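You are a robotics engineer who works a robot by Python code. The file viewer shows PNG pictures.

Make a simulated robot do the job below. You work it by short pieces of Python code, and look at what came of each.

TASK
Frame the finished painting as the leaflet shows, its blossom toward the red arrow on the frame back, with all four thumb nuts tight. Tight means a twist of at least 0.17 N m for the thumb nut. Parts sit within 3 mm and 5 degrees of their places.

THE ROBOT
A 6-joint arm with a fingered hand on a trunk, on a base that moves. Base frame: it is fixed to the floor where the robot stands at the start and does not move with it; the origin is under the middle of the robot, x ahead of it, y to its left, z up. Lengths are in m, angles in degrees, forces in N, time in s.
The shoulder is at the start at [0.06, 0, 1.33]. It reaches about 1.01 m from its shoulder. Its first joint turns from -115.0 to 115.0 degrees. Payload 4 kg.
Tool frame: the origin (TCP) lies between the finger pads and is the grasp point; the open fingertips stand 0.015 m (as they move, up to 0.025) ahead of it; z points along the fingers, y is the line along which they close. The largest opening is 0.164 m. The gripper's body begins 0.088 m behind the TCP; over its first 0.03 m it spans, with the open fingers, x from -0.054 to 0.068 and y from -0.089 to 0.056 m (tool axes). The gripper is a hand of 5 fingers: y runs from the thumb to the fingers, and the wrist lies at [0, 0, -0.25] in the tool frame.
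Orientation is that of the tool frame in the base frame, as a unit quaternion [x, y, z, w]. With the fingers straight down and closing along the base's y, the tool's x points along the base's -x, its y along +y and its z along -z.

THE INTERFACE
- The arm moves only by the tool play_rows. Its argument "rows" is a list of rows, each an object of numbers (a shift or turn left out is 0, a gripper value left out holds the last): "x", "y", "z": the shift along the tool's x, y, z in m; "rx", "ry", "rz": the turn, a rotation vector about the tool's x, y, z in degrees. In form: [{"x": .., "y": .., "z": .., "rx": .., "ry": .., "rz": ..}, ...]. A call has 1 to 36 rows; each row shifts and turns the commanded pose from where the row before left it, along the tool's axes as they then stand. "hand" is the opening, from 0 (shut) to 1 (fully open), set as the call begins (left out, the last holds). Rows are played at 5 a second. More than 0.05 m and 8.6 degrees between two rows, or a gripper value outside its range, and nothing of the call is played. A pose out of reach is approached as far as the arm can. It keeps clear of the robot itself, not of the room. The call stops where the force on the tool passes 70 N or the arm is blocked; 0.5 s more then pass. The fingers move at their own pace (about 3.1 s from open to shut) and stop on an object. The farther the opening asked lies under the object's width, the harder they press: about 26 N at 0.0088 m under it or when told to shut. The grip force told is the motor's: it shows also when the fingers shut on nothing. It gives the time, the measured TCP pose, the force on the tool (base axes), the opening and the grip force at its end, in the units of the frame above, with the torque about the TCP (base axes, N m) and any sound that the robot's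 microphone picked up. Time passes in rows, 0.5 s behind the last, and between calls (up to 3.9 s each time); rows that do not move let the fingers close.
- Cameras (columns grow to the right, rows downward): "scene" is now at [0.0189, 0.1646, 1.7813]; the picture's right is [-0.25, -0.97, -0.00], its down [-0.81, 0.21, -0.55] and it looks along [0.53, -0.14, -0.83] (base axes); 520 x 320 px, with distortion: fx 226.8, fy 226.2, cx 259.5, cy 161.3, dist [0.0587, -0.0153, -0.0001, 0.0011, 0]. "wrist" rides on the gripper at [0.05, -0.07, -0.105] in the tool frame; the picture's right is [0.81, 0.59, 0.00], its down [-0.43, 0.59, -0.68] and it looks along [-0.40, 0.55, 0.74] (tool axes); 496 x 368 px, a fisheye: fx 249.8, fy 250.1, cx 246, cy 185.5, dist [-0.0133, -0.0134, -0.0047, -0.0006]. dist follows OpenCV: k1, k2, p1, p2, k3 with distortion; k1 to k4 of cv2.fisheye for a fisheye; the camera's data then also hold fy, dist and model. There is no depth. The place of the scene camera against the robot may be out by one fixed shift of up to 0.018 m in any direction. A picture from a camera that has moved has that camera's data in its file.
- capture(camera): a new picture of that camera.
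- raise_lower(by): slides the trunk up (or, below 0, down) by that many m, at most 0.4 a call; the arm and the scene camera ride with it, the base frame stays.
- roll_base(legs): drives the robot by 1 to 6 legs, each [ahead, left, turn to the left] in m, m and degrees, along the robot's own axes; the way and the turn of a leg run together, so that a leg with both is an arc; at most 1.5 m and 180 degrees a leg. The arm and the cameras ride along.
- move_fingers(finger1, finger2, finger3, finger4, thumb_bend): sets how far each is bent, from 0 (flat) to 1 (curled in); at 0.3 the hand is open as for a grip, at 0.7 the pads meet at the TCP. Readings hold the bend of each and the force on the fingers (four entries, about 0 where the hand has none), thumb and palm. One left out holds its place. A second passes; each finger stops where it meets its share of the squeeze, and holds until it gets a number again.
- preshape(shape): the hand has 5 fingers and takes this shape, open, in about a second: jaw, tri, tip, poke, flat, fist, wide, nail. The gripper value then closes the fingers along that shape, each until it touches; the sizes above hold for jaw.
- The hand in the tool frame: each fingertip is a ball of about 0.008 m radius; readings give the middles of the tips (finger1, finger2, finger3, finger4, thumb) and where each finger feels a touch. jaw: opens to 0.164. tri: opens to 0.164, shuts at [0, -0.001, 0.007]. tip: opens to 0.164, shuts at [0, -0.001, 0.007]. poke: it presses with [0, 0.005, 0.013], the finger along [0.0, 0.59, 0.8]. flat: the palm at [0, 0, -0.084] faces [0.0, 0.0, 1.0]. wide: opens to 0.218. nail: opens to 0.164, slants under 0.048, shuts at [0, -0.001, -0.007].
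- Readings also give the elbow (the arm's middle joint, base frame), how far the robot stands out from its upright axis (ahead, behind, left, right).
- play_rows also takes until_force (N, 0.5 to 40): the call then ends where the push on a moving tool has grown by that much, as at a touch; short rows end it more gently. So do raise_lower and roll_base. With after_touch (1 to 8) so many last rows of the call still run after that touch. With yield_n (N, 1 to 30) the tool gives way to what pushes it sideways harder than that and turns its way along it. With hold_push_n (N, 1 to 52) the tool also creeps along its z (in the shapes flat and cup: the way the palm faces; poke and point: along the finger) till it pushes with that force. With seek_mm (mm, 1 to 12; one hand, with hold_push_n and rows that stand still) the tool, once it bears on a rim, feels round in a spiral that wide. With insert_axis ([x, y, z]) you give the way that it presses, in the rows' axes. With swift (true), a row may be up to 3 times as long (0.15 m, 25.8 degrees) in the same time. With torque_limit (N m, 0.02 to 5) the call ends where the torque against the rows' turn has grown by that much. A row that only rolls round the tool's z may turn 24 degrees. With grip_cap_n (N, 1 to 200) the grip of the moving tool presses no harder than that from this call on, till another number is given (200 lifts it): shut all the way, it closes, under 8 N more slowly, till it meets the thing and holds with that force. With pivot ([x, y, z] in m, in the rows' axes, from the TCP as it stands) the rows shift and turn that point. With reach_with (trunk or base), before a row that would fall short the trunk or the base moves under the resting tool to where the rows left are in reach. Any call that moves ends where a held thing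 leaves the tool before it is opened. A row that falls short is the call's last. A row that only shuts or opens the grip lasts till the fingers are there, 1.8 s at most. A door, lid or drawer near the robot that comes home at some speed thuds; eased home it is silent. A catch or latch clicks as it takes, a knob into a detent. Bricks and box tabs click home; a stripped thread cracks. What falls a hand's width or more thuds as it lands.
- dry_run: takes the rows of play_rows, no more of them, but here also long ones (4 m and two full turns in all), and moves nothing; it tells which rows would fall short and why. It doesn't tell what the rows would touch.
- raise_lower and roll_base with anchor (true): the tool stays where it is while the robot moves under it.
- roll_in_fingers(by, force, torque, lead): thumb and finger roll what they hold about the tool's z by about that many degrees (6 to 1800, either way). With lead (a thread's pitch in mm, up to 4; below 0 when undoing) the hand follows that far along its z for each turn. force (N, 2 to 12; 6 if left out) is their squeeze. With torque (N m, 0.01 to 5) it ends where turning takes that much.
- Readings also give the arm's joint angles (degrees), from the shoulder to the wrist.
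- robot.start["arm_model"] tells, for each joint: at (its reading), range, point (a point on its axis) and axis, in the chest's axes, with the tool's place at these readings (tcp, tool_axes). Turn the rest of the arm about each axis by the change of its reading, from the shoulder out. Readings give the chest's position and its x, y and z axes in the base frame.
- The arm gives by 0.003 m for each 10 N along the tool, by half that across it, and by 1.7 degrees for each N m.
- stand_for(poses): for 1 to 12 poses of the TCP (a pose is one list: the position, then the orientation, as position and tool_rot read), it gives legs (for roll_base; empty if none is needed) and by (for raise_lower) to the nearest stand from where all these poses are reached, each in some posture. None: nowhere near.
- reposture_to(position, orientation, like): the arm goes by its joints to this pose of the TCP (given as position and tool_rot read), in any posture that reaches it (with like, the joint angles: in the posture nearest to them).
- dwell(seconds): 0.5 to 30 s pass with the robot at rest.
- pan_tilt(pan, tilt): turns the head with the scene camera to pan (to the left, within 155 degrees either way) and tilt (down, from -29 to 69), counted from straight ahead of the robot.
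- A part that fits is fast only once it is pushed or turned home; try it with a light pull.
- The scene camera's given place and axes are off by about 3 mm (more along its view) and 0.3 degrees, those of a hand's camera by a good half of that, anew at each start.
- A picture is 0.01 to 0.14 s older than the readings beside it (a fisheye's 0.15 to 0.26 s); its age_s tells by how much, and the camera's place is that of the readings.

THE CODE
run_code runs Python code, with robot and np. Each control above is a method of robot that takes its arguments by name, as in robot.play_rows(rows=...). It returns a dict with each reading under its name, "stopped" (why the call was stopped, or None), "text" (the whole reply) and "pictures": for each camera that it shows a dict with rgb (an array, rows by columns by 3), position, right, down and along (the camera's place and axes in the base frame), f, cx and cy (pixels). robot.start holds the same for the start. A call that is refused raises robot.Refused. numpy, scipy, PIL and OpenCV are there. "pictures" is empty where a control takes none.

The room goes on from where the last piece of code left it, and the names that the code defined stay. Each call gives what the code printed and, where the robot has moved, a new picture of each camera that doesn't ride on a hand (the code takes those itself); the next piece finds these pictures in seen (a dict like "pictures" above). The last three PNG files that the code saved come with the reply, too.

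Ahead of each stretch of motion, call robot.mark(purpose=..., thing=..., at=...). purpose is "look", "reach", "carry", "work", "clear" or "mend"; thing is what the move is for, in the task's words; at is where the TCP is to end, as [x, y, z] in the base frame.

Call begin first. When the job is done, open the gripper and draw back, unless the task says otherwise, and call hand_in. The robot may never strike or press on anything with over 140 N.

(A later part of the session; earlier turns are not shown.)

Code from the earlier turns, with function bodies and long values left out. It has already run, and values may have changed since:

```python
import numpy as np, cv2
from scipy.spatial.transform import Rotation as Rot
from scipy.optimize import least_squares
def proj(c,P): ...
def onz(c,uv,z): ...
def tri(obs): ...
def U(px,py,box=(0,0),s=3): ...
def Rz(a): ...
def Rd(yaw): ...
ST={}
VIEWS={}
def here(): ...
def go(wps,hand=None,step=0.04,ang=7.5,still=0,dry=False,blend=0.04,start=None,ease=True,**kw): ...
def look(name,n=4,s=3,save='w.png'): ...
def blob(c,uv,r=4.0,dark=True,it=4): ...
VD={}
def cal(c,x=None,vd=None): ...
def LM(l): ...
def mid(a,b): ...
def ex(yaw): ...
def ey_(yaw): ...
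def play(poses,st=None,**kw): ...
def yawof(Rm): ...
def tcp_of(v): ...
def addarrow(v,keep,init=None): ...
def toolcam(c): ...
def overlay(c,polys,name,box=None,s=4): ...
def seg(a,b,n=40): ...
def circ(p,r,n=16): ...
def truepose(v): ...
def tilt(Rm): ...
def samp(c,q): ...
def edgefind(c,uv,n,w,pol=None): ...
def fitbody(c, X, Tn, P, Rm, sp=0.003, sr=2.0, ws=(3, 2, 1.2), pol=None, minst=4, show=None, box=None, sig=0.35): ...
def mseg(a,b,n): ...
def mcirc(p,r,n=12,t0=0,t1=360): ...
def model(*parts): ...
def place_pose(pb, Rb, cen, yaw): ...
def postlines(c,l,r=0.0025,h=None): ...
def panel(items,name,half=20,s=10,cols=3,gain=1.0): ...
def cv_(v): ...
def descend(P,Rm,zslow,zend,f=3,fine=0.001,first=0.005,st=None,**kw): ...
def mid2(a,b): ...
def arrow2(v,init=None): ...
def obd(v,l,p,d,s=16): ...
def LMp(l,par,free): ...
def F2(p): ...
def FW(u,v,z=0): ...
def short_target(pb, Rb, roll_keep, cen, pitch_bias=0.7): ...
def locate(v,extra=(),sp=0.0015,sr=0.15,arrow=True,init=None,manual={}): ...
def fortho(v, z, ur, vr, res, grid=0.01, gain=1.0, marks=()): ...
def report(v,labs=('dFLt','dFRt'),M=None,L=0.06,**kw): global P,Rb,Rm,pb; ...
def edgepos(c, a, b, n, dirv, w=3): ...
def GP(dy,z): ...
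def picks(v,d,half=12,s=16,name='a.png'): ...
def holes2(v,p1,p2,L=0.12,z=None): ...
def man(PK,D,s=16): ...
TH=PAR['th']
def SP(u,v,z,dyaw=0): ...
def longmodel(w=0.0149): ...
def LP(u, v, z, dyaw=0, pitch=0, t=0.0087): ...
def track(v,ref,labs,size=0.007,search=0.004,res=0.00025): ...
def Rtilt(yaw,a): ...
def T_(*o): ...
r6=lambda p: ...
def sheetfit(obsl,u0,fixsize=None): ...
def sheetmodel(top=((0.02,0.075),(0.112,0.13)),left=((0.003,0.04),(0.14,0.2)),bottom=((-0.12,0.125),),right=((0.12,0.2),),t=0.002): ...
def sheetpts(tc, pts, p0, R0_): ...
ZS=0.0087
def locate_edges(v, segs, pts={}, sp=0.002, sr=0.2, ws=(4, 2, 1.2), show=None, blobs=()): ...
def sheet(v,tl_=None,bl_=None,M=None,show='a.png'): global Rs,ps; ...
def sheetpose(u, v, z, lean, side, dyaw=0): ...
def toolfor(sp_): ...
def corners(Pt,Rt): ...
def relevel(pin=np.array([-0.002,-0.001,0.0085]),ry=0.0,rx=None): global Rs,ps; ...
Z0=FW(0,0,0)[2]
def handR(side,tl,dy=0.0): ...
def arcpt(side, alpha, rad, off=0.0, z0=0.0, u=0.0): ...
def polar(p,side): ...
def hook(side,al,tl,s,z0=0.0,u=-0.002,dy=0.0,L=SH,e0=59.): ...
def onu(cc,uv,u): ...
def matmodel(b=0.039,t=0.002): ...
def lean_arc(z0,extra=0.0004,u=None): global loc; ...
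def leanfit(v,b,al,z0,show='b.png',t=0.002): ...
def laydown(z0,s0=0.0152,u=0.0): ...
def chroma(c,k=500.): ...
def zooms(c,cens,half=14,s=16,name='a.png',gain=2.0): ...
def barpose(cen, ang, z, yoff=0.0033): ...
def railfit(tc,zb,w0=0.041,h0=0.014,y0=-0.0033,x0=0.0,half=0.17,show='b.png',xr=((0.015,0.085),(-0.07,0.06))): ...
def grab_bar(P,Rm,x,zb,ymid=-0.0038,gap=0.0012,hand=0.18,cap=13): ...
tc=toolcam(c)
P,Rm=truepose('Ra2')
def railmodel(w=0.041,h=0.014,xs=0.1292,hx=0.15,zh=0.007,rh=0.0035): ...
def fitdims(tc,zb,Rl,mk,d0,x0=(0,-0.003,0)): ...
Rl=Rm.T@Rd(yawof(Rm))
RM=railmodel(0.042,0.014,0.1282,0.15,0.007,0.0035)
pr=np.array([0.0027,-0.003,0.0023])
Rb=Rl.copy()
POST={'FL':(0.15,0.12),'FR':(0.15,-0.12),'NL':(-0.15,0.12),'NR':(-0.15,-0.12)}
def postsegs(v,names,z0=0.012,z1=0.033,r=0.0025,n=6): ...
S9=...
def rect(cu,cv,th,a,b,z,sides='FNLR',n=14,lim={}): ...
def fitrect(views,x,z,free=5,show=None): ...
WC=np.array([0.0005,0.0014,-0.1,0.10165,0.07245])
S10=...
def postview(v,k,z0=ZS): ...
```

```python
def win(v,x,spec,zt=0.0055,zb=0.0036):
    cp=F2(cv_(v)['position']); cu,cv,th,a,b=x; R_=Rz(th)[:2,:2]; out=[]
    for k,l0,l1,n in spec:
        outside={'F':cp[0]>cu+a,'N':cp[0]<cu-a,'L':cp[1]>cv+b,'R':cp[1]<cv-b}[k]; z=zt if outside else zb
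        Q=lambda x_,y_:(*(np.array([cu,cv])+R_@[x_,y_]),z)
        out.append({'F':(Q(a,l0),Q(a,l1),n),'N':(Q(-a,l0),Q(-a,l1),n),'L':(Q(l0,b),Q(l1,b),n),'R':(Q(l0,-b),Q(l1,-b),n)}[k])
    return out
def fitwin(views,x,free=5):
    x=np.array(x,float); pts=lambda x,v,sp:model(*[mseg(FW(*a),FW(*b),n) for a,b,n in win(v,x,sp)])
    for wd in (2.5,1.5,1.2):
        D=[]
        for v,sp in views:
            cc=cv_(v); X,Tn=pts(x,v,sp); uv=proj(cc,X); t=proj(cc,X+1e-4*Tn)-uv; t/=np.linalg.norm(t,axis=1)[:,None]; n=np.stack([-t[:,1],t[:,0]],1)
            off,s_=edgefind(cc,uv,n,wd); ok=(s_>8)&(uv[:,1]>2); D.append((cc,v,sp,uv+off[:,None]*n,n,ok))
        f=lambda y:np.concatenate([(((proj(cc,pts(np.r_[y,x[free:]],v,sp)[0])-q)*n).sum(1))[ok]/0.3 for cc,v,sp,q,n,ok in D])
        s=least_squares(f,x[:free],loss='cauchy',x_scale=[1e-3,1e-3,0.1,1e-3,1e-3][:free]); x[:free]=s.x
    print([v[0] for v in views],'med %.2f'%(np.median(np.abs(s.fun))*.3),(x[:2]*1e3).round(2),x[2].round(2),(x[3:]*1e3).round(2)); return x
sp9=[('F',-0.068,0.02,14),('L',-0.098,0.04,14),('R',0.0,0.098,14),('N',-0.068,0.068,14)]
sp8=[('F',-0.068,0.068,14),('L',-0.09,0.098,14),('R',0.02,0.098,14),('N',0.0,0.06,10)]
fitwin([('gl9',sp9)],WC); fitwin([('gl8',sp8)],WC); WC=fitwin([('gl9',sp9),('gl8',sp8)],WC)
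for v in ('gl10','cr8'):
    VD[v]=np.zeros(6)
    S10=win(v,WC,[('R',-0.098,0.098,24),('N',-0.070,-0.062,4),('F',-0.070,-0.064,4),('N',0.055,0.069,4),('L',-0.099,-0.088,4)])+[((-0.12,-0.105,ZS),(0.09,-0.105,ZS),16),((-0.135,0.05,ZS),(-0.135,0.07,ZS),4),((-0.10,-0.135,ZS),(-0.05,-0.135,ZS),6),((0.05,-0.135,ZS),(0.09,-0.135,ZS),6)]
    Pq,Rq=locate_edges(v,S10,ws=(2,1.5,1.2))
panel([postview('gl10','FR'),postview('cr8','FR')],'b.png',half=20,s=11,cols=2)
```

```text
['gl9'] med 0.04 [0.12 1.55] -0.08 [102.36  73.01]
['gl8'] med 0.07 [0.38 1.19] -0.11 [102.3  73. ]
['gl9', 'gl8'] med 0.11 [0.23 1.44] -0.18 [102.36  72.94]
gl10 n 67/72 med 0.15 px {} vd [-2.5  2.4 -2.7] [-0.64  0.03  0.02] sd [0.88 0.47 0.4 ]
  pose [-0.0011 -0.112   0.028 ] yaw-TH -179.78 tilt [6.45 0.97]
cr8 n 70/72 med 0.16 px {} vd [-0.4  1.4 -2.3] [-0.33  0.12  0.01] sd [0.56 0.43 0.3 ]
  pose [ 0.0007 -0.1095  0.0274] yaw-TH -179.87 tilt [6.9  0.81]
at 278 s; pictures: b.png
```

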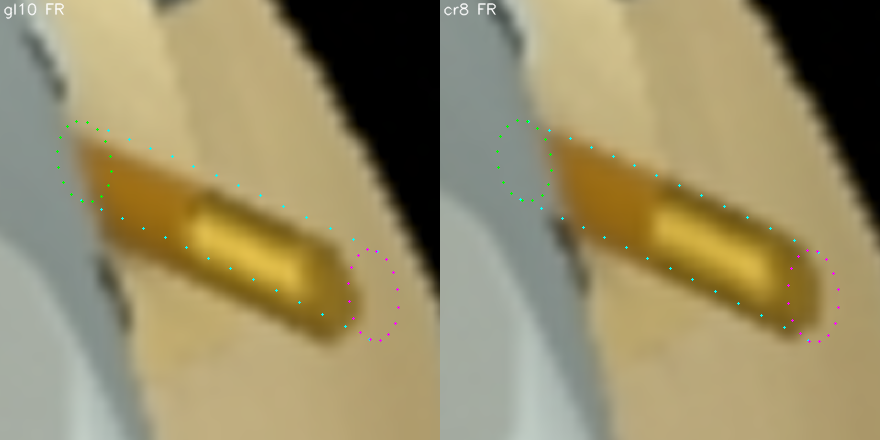

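```python
def railtool(u,v,zbot,ang,h=0.014):
    # tool pose that puts the rail's middle at (u,v), its underside at zbot, its +x along ang
    Rw=Rd(TH+ang-180); Rt=Rw@Rb.T; return FW(u,v,zbot+h)-Rt@pr,Rt
T=railtool(0,-0.12,0.0087,180)
robot.mark(purpose='carry',thing='long dark rail onto the right posts',at=[float(x) for x in T[0]])
P,Rm=here()
H=railtool(0,-0.162,0.043,180)
A=(P+[0,0,0.02],Rm); B=(FW(-0.012,-0.325,0.064),Rd(TH-80))
r=go([A,B,H],step=0.02,ang=6.5,blend=0.015,still=3)
print(r['bend'],r['finger forces'])
c=look('Ra3',n=8)
```

```text
t=282.5 P [0.6398, -0.2173, 0.9419] z [ 0.01  -0.001 -1.   ] y [-0.148  0.989 -0.003] F [0.1, 0.4, -1.5] T [-0.03, -0.01, 0.03] w 0.045 g 12.7 stop None
   > mean force: [-0.14, 0.27, -0.82]
   > touch: [[0.089, -0.024, 0.0013], [0.0165, 0.0181, 0.0059], [-0.016, 0.017, 0.0055], [-0.0943, -0.0247, 0.0038], [-0.0002, -0.0239, 0.0061]]
   > joints allow a turn about the tool's z of: [250.0, -80.0]
   cam-TCP [ 0.639  -0.2176  0.9435] err mm [-2.3  0.9  1.6] deg [ 0.21 -0.12  0.13]
[0.26, 0.6, 0.6, 0.2, 0.59] [1.5, 8.0, 6.8, 0.8, 12.4, 0.0]
at 283 s; pictures: scene, w.png
```

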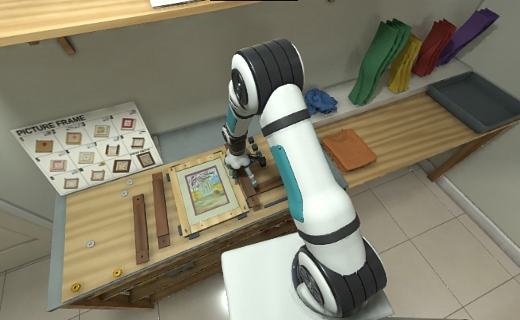

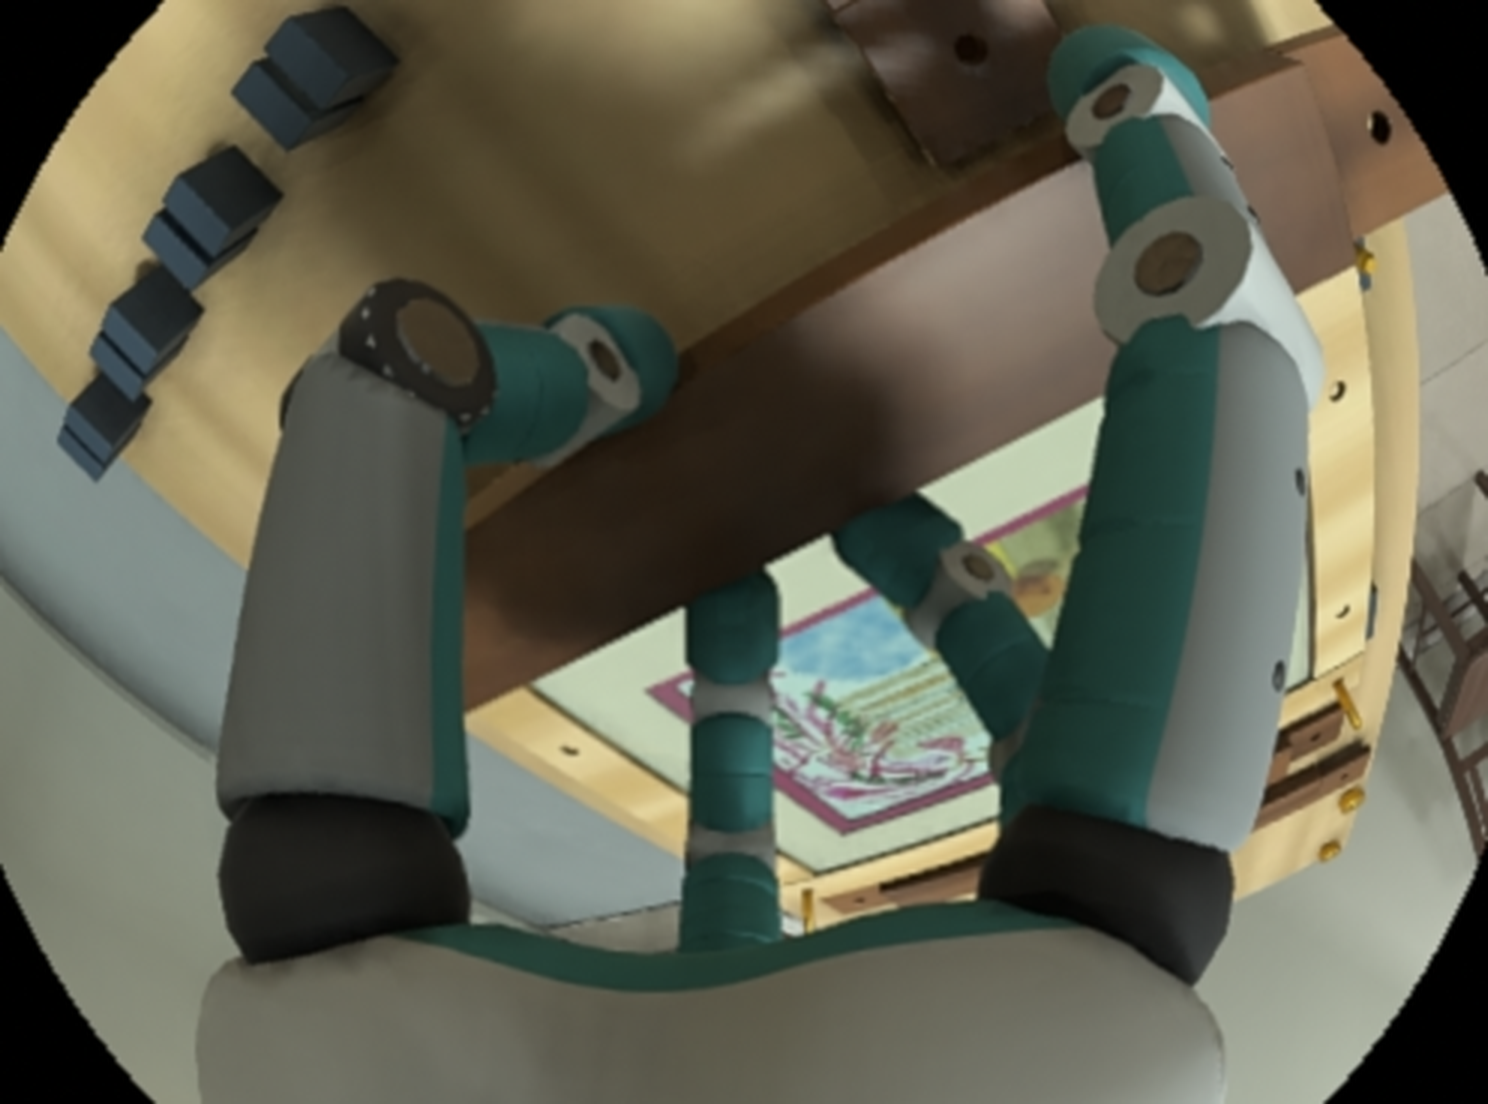

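```python
v='Ra3'; VD[v]=np.zeros(6)
WC=np.array([0.0003,0.0014,-0.1,0.1022,0.0728])
def SA(v): return win(v,WC,[('R',-0.065,-0.035,6),('R',0.015,0.035,6),('R',0.085,0.098,3),('F',0.02,0.068,8),('L',0.03,0.098,10)])+[((-0.135,0.0,ZS),(-0.135,0.095,ZS),8),((-0.165,-0.08,ZS),(-0.165,0.07,ZS),12),((0.135,-0.085,ZS),(0.135,-0.02,ZS),10),((0.165,-0.085,ZS),(0.165,0.0,ZS),10),((0.135,0.07,ZS),(0.135,0.1,ZS),4),((0.125,0.105,ZS),(0.04,0.105,ZS),8)]+postsegs(v,['NL','FL'],n=8)
P,Rm=locate_edges(v,SA(v),show='a.png',ws=(3,2,1.2))
panel([postview(v,'NR'),postview(v,'NL'),postview(v,'FL')],'c.png',half=20,s=11)
pr,Rb=fitbody(toolcam(VIEWS[v]),*RM,pr,Rb,sp=[0.002,0.002,0.0005],sr=[2,1,2],ws=(3,2,1.2),minst=2.5,show='b.png')
def holes(P,Rm,hx=0.15,h=0.014): return np.array([(F2(P+Rm@(pr+Rb@[s_*hx,0,h]))*1e3).round(1) for s_ in (1,-1)])
print(pr,np.degrees(Rot.from_matrix(Rb).as_rotvec()),holes(P,Rm))
```

```text
Ra3 n 117/117 med 0.18 px {} vd [ 0.   2.2 -0.9] [-0.23 -0.1   0.13] sd [1.03 0.33 0.48]
  pose [ 0.0009 -0.1559  0.0598] yaw-TH 0.26 tilt [-0.2  -0.63]
fit n=83/84 med|e| 0.13 px; P [ 0.0033 -0.0025  0.0036] rot [-0.03  0.14  0.32] sd mm [0.38 0.16 0.29] deg [0.3  0.17 0.12]
[ 0.0033 -0.0025  0.0036] [-0.2731  0.5261  0.3172] [[-152.4 -158.3   42. ]
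 [ 147.6 -158.6   42.4]]
at 283 s; pictures: a.png, c.png, b.png
```

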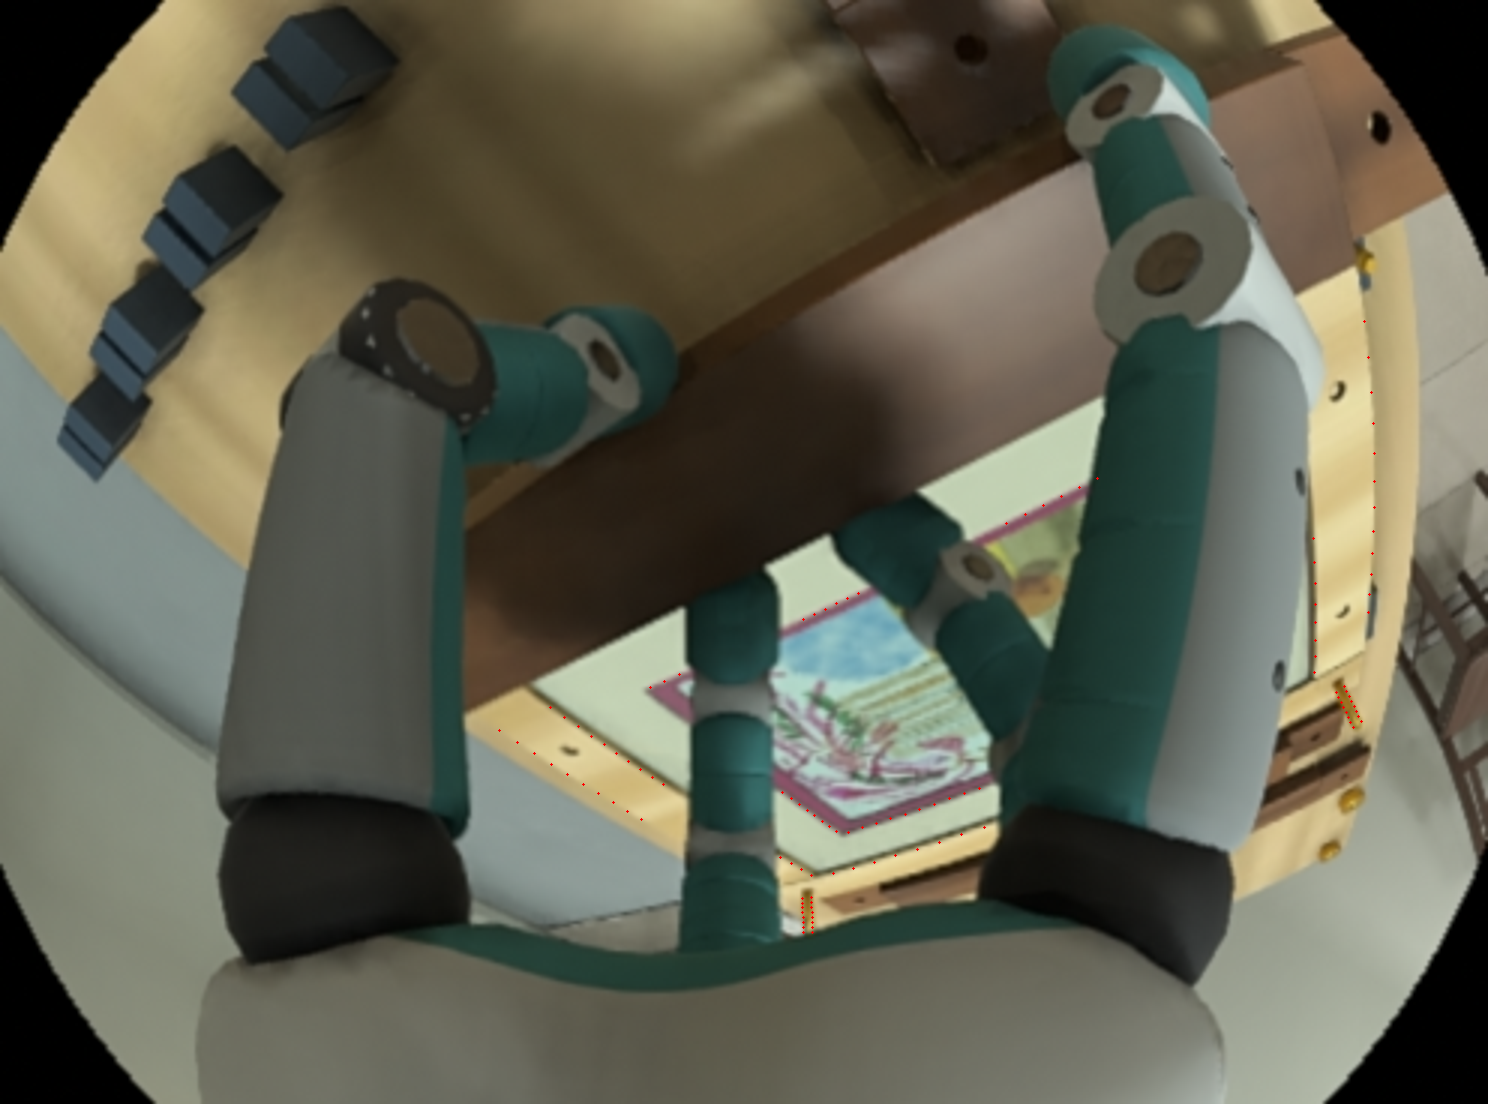

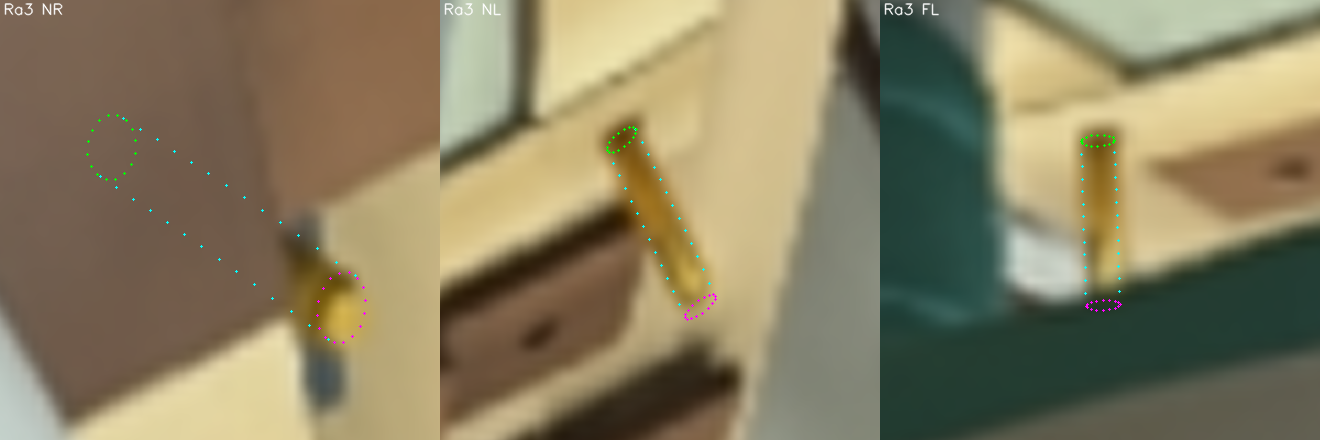

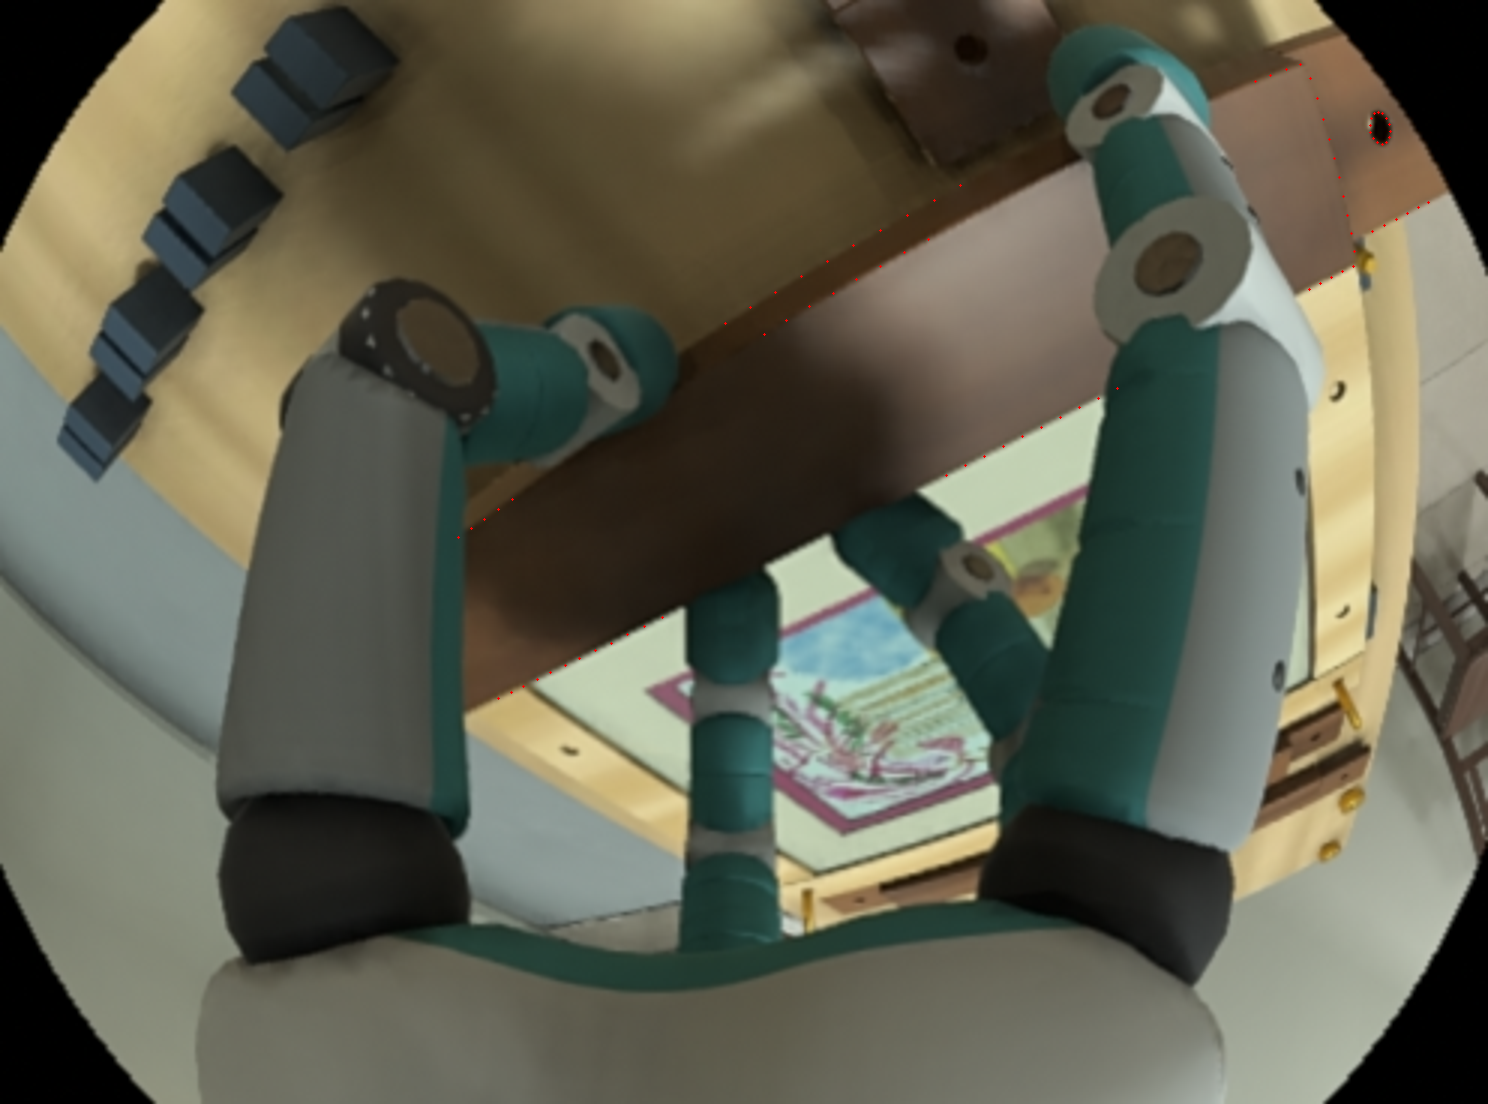

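```python
pr=np.array([0.0029,-0.0027,0.0031])
H=railtool(0,-0.1198,0.0405,180)
r=go([H],start=(P,Rm),step=0.009,ang=1,still=3)
v='Ra4'; c=look(v,n=8); VD[v]=VD['Ra3'].copy()
def SB(v): return win(v,WC,[('R',-0.058,-0.035,5),('F',0.0,0.068,8),('L',0.0,0.098,10)])+[((-0.135,-0.02,ZS),(-0.135,0.095,ZS),8),((-0.165,-0.06,ZS),(-0.165,0.07,ZS),12),((0.135,-0.05,ZS),(0.135,0.0,ZS),10),((0.165,-0.05,ZS),(0.165,0.02,ZS),10),((0.135,0.08,ZS),(0.135,0.1,ZS),4),((0.125,0.105,ZS),(0.04,0.105,ZS),8)]+postsegs(v,['NL','FL'],n=8)
P,Rm=locate_edges(v,SB(v),show='a.png',ws=(3,2,1.2))
p_,R_=fitbody(toolcam(VIEWS[v]),*RM,pr,Rb,sp=[0.002,0.002,0.0003],sr=[2,1,2],ws=(2,1.2),minst=2.5)
print(p_,np.degrees(Rot.from_matrix(R_).as_rotvec()),holes(P,Rm))
```

```text
t=284.6 P [0.6353, -0.1801, 0.9398] z [ 0.01  -0.001 -1.   ] y [-0.146  0.989 -0.003] F [0.6, 0.0, -0.6] T [0.02, -0.03, 0.02] w 0.0452 g 13.2 stop None
   > mean force: [0.01, 0.31, -1.17]
   > touch: [[0.0891, -0.0242, 0.0016], [0.0177, 0.0183, 0.0058], [-0.0162, 0.0168, 0.0062], [-0.0948, -0.0249, 0.0042], [-0.0002, -0.0244, 0.0057]]
   > joints allow a turn about the tool's z of: [250.0, -90.0]
   cam-TCP [ 0.6358 -0.1782  0.9423] err mm [ 0.3 -1.2  2.1] deg [ 0.25  0.04 -0.08]
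Ra4 n 100/107 med 0.29 px {} vd [ 0.6 -0.3 -2.4] [-0.01  0.03 -0.05] sd [0.95 0.61 0.5 ]
  pose [ 0.0035 -0.1187  0.0573] yaw-TH 0.18 tilt [ 0.04 -0.48]
fit n=83/84 med|e| 0.12 px; P [ 0.0032 -0.0027  0.0033] rot [-0.31  0.07 -0.06] sd mm [0.38 0.14 0.24] deg [0.27 0.17 0.12]
[ 0.0032 -0.0027  0.0033] [-0.5814  0.5943  0.2531] [[-149.4 -121.    40.3]
 [ 150.6 -121.7   40.1]]
at 285 s; pictures: scene, w.png, a.png
```

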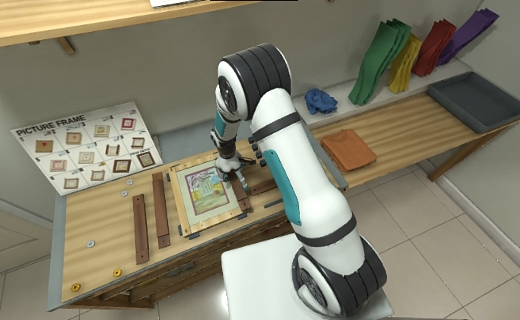

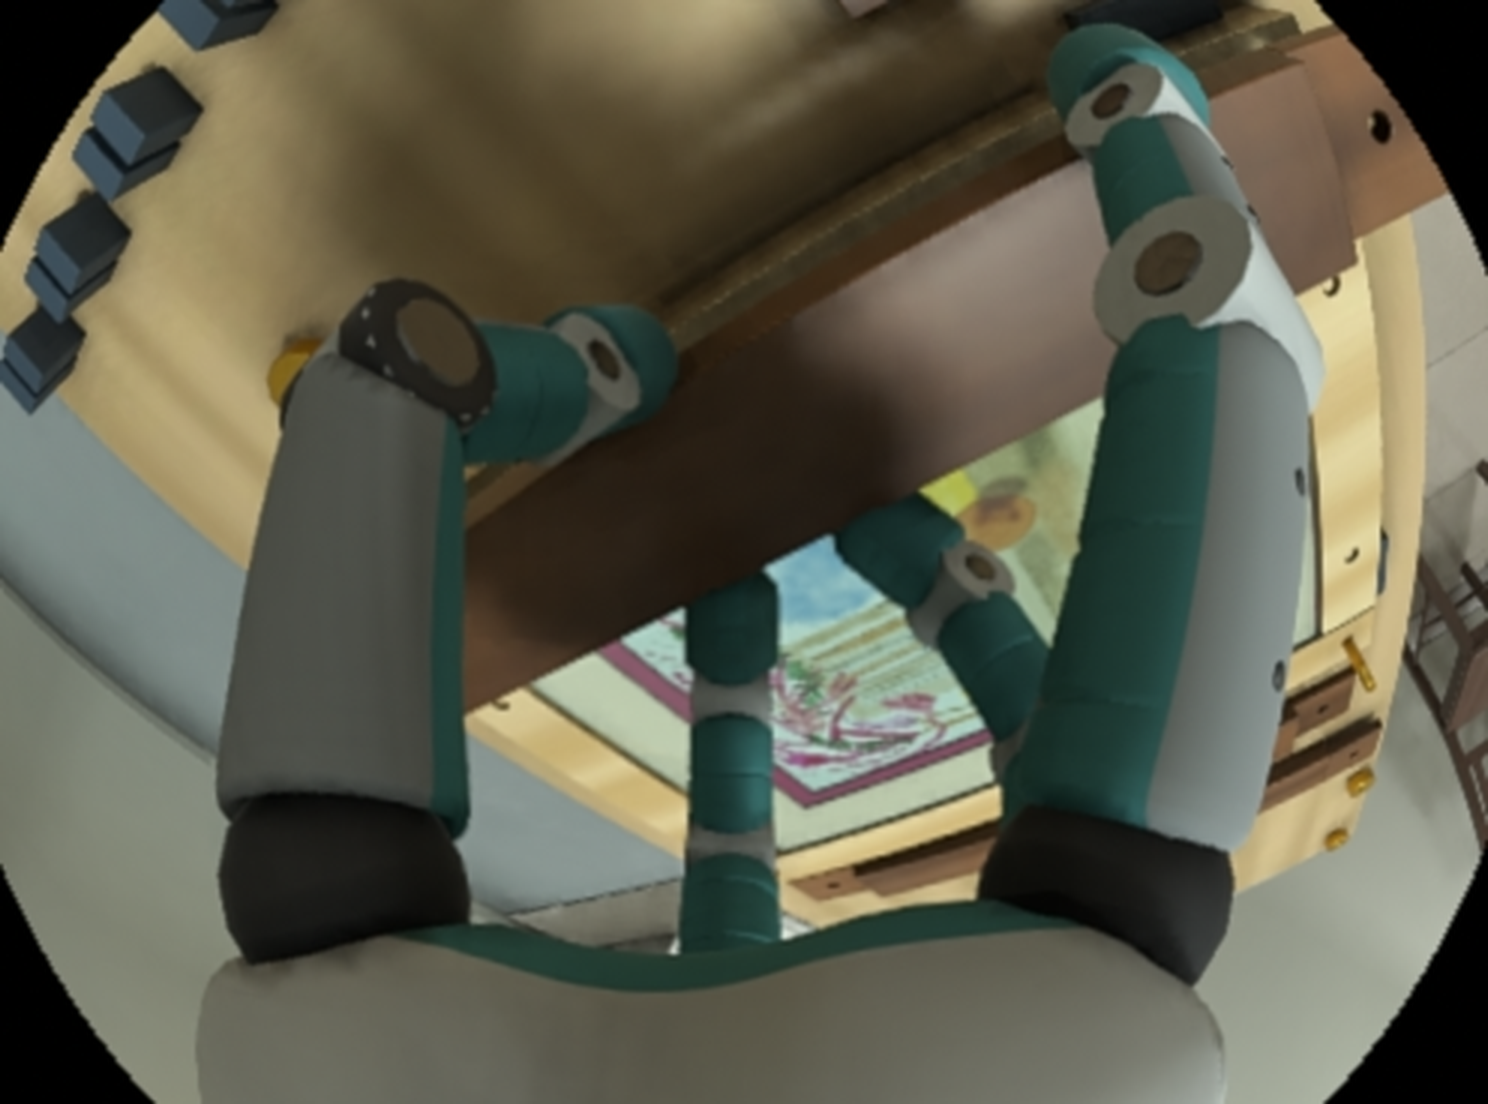

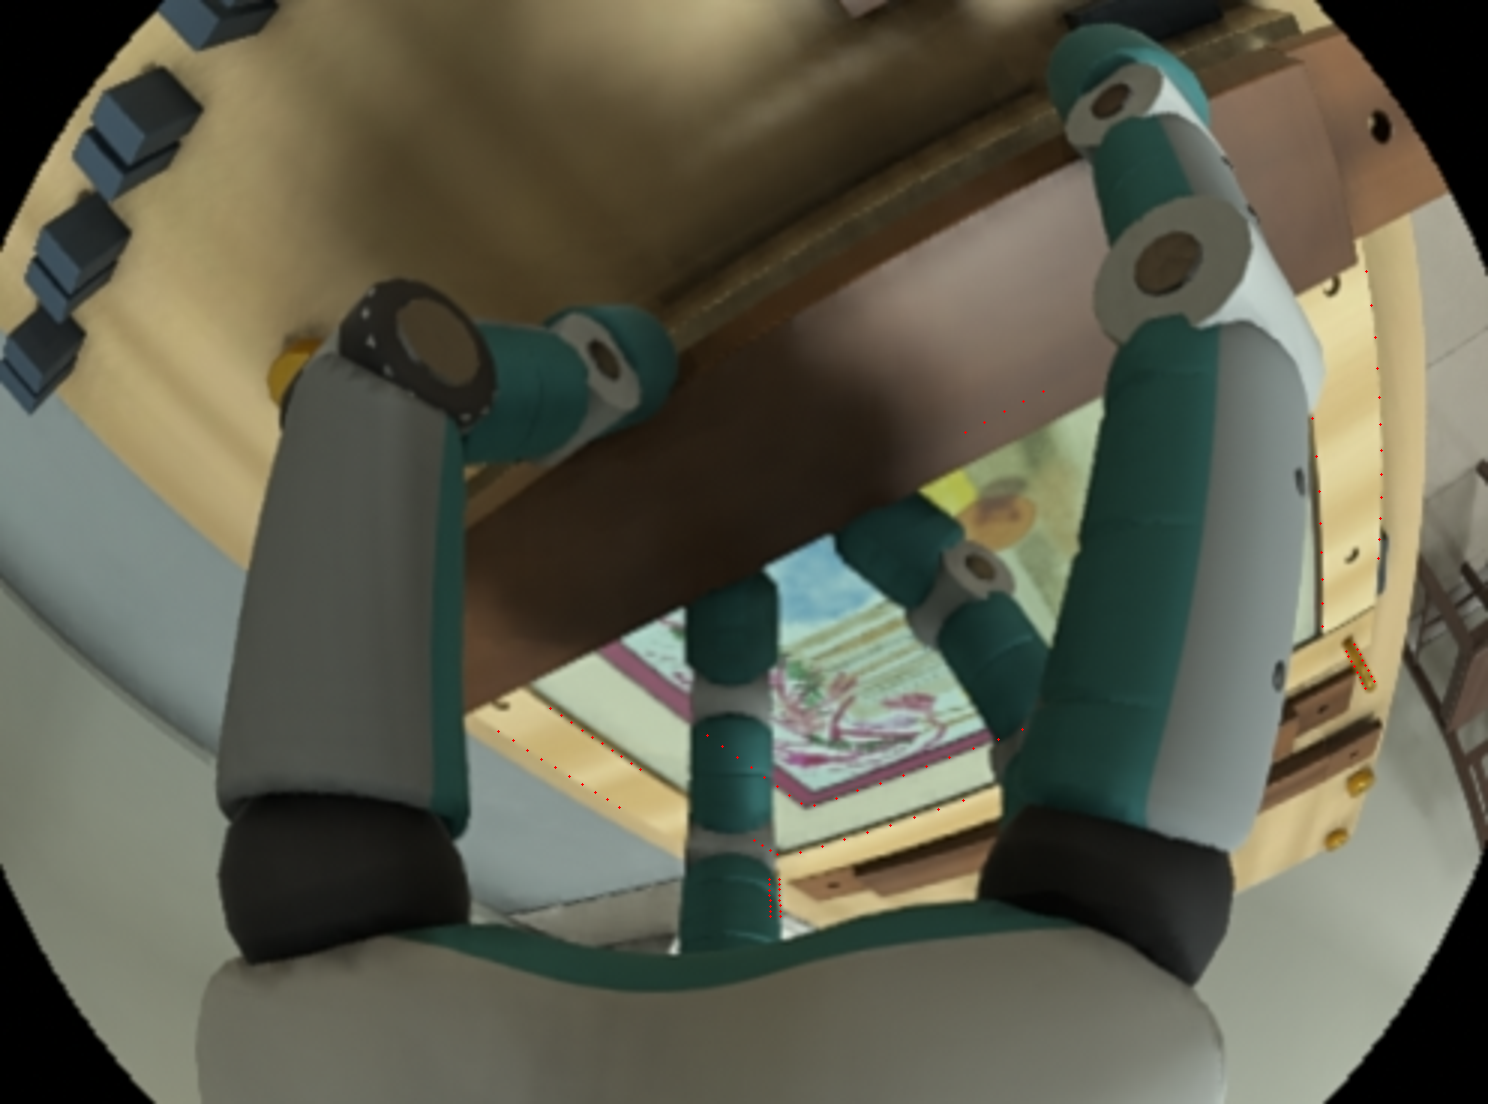

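```python
def mkmask(polys,d=5):
    m=np.zeros((368*3,496*3),np.uint8)
    for p in polys: cv2.fillPoly(m,[np.array(p,np.int32)],1)
    yy,xx=np.mgrid[:368*3,:496*3]; m[np.hypot(xx-739,yy-557)>790]=1
    m=cv2.dilate(m,np.ones((2*d+1,2*d+1),np.uint8)); return m
HANDP=[[(215,810),(230,600),(280,400),(335,330),(340,290),(400,272),(470,310),(550,305),(640,300),(685,350),(680,390),(540,470),(470,470),(472,830),(470,930),(220,980)],
 [(682,600),(770,565),(782,600),(784,945),(676,960)],[(828,540),(920,485),(965,525),(1020,590),(1060,660),(1000,790),(985,730),(905,620)],
 [(1045,60),(1100,20),(1200,70),(1260,220),(1330,380),(1310,420),(1290,680),(1255,850),(1235,990),(975,900),(1000,800),(1050,650),(1105,400),(1090,300),(1105,240),(1085,170)],
 [(200,970),(430,920),(680,945),(980,895),(1240,980),(1240,1104),(200,1104)]]
RAILP=[[(468,490),(680,350),(1060,130),(1340,25),(1460,190),(1358,240),(1358,268),(1100,402),(465,718)]]
MASKR=mkmask(HANDP+RAILP)
def loc2(v,segs,mask,pts={},sp=0.002,sr=0.2,ws=(3,2,1.2),show=None,minst=5,quiet=False):
    c=VIEWS[v]; X,Tn=model(*[mseg(FW(*a),FW(*b),n) for a,b,n in segs]); x=VD.get(v,np.zeros(6)).copy(); gi=np.concatenate([[i]*s[2] for i,s in enumerate(segs)])
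    uv=proj(cal(c,None,x),X); ij=np.round(uv*3+1).astype(int); inb=(ij[:,0]>8)&(ij[:,0]<1480)&(ij[:,1]>6)&(ij[:,1]<1096)
    vis=inb.copy(); vis[inb]=mask[ij[inb,1],ij[inb,0]]==0; X,Tn,gi=X[vis],Tn[vis],gi[vis]
    for w in ws:
        cc=cal(c,None,x); uv=proj(cc,X); t=proj(cc,X+1e-4*Tn)-uv; t/=np.linalg.norm(t,axis=1)[:,None]; n=np.stack([-t[:,1],t[:,0]],1)
        off,s_=edgefind(cc,uv,n,w); ok=s_>minst; q=uv+off[:,None]*n
        def f(x):
            cc=cal(c,None,x); out=[(((proj(cc,X)-q)*n).sum(1))[ok]/0.6]+[(proj(cc,p3)[0]-p2)/0.25 for p3,p2 in pts.values()]
            return np.r_[np.concatenate(out),x[:3]/sp,x[3:]/np.radians(sr)]
        s=least_squares(f,x,loss='cauchy',f_scale=1.5,x_scale=[1e-3]*3+[1e-2]*3); x=s.x
    VD[v]=x; sd=np.sqrt(np.diag(np.linalg.inv(s.jac.T@s.jac))); k=ok.sum(); e=s.fun[:k]*.6; g=gi[ok]
    P,Rm=truepose(v)
    if not quiet:
        print(v,'n %d/%d med %.2f px'%(k,len(ok),np.median(np.abs(e))),{l:(s.fun[k+2*i:k+2*i+2]*.25).round(1).tolist() for i,l in enumerate(pts)},'vd',(x[:3]*1e3).round(1),np.degrees(x[3:]).round(2),'sd',(sd[:3]*1e3).round(2))
        print('  by edge',{int(i):round(float(np.median(e[g==i])),2) for i in np.unique(g)})
        print('  pose',F2(P).round(4),'yaw-TH %.2f'%(yawof(Rm)-TH),'tilt',tilt(Rm))
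    if show: overlay(cv_(v),[(X[ok],(255,0,0))],show,None,3)
    return P,Rm
def FRAME(v,posts=('NL','FL'),z0=0.012,strips='FNL'):
    S=win(v,WC,[('R',-0.098,0.098,30),('L',-0.098,0.098,30),('F',-0.069,0.069,22),('N',-0.069,0.069,22)])
    if 'F' in strips: S+=[((0.135,-0.1,ZS),(0.135,0.1,ZS),24),((0.165,-0.1,ZS),(0.165,0.08,ZS),24)]
    if 'N' in strips: S+=[((-0.135,-0.1,ZS),(-0.135,0.1,ZS),24),((-0.165,-0.08,ZS),(-0.165,0.08,ZS),24)]
    if 'L' in strips: S+=[((-0.13,0.105,ZS),(0.13,0.105,ZS),24)]
    if 'R' in strips: S+=[((-0.13,-0.105,ZS),(0.13,-0.105,ZS),24)]
    return S+postsegs(v,posts,z0,n=8)
c3=VIEWS['Ra3']; nr=blob(c3,U(1368,264),3,dark=False); print(nr,proj(cv_('Ra3'),FW(-0.15,-0.12,0.0359)))
P3,R3=loc2('Ra3',FRAME('Ra3'),MASKR,pts={'NRt':(FW(-0.15,-0.12,0.0359),np.array(nr))},show='b.png'); print(holes(P3,R3))
P,Rm=loc2('Ra4',FRAME('Ra4'),MASKR,show='a.png'); print(holes(P,Rm))
```

```text
(456.3926898838097, 87.4752566952421) [[456.1904  87.0788]]
Ra3 n 132/133 med 0.20 px {'NRt': [-0.0, -0.1]} vd [-0.1  2.  -1.3] [-0.15 -0.12  0.12] sd [0.77 0.26 0.4 ]
  by edge {0: -0.23, 1: 0.5, 2: -0.3, 4: 0.25, 5: 0.03, 6: 0.04, 7: -0.01, 8: -0.38, 9: -0.25, 10: 0.26, 11: -0.22, 12: 0.2}
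  pose [ 0.0008 -0.156   0.0595] yaw-TH 0.26 tilt [-0.12 -0.65]
[[-152.1 -158.5   42.1]
 [ 147.9 -158.8   42.6]]
Ra4 n 104/104 med 0.27 px {} vd [-0.3 -0.1 -2.8] [ 0.03 -0.04 -0.14] sd [0.89 0.84 0.51]
  by edge {1: 0.39, 2: -0.59, 4: 0.27, 5: 0.1, 6: 0.06, 7: -0.03, 8: -0.48, 9: -0.25, 10: 0.29}
  pose [ 0.0029 -0.1184  0.057 ] yaw-TH 0.10 tilt [ 0.08 -0.56]
[[-149.9 -120.5   39.7]
 [ 150.1 -121.6   40. ]]
at 285 s; pictures: b.png, a.png
```

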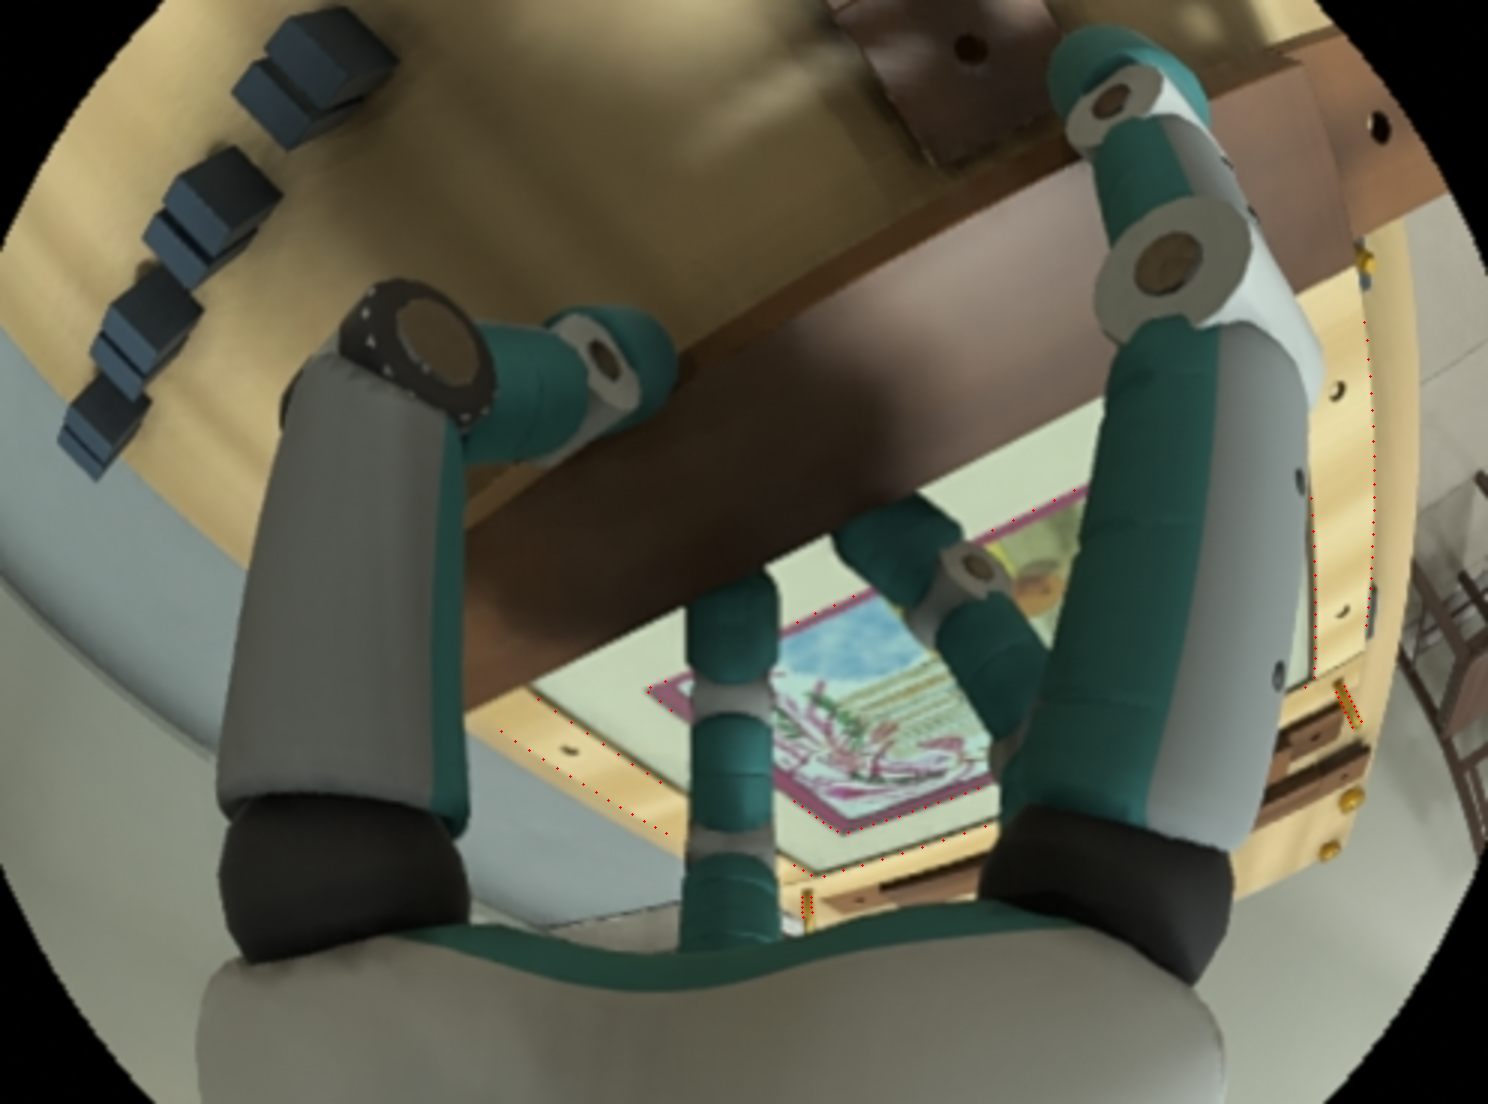

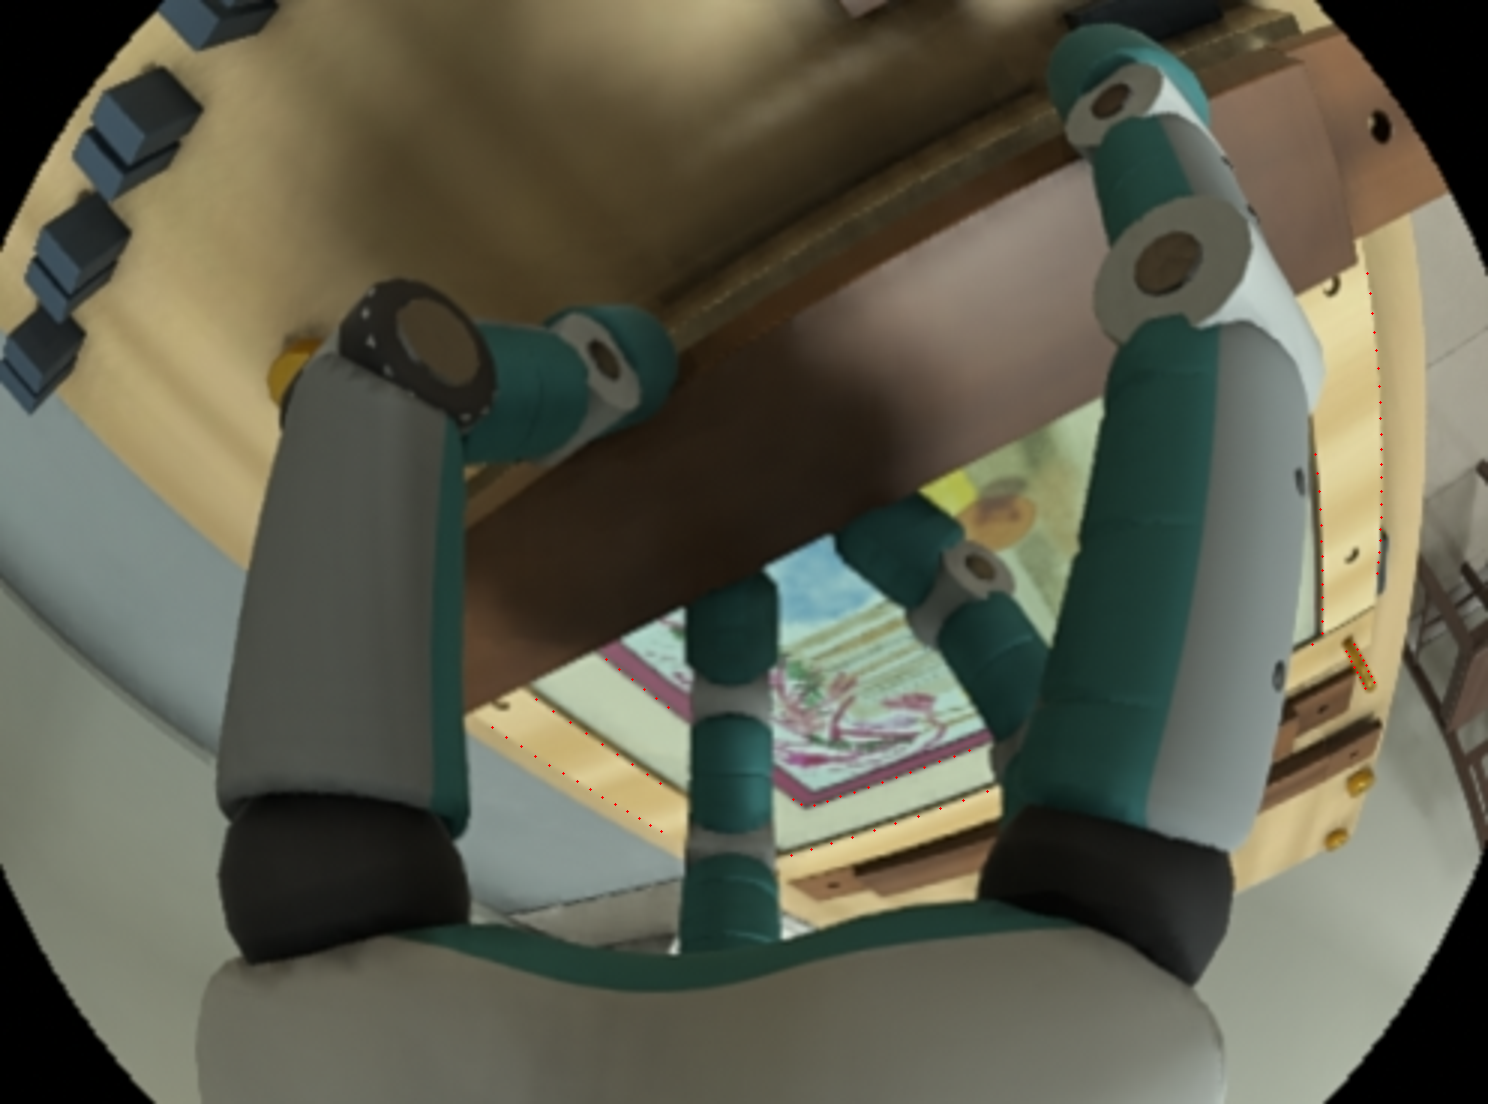

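```python
cc=cv_('Ra4')
L_=lambda z,vv=-0.135:np.linspace(FW(-0.165,vv,z),FW(0.1,vv,z),50)
d=dict(cc); d['rgb']=np.clip(cc['rgb']*2.2,0,255).astype(np.uint8)
overlay(d,[(L_(ZS),(255,0,0)),(L_(0),(0,255,0)),(L_(-0.006),(0,128,255))],'a.png',(210,0,450,130),6)
# rack block corners in both views
pk={'b2a':((290,149),(197,48)),'b3a':((199,286),(113,196)),'b3b':((143,236),(74,156)),'b4a':((135,397),(63,317)),'b4b':((90,351),(26,275)),'b5a':((97,479),(31,412))}
for k,(a,b) in pk.items():
    X,e_=tri([(cv_('Ra3'),U(*a)),(cv_('Ra4'),U(*b))]); print(k,(F2(X)*1e3).round(1),e_)
for v,pp in [('Ra1',[(587,753),(530,718)]),('Ra2',[(575,821),(512,785)])]:
    print(v,[(F2(onz(cv_(v),U(*p),Z0+0.007))*1e3).round(1) for p in pp])
```

```text
b2a [  37.6 -264.9   20.3] [0.0003, 0.0003]
b3a [  82.9 -263.7   21.2] [0.0001, 0.0001]
b3b [  91.7 -290.    13.9] [0.0005, 0.0005]
b4a [ 134.8 -265.2   18.2] [0.0009, 0.0009]
b4b [ 134.7 -287.5   18.8] [0.0008, 0.0008]
b5a [ 183.6 -265.5   18.5] [0.0006, 0.0006]
Ra1 [array([  50.1, -460.7,    7. ]), array([  26. , -460.8,    7. ])]
Ra2 [array([  52.7, -464.1,    7. ]), array([  27.4, -463.4,    7. ])]
at 285 s; pictures: a.png
```

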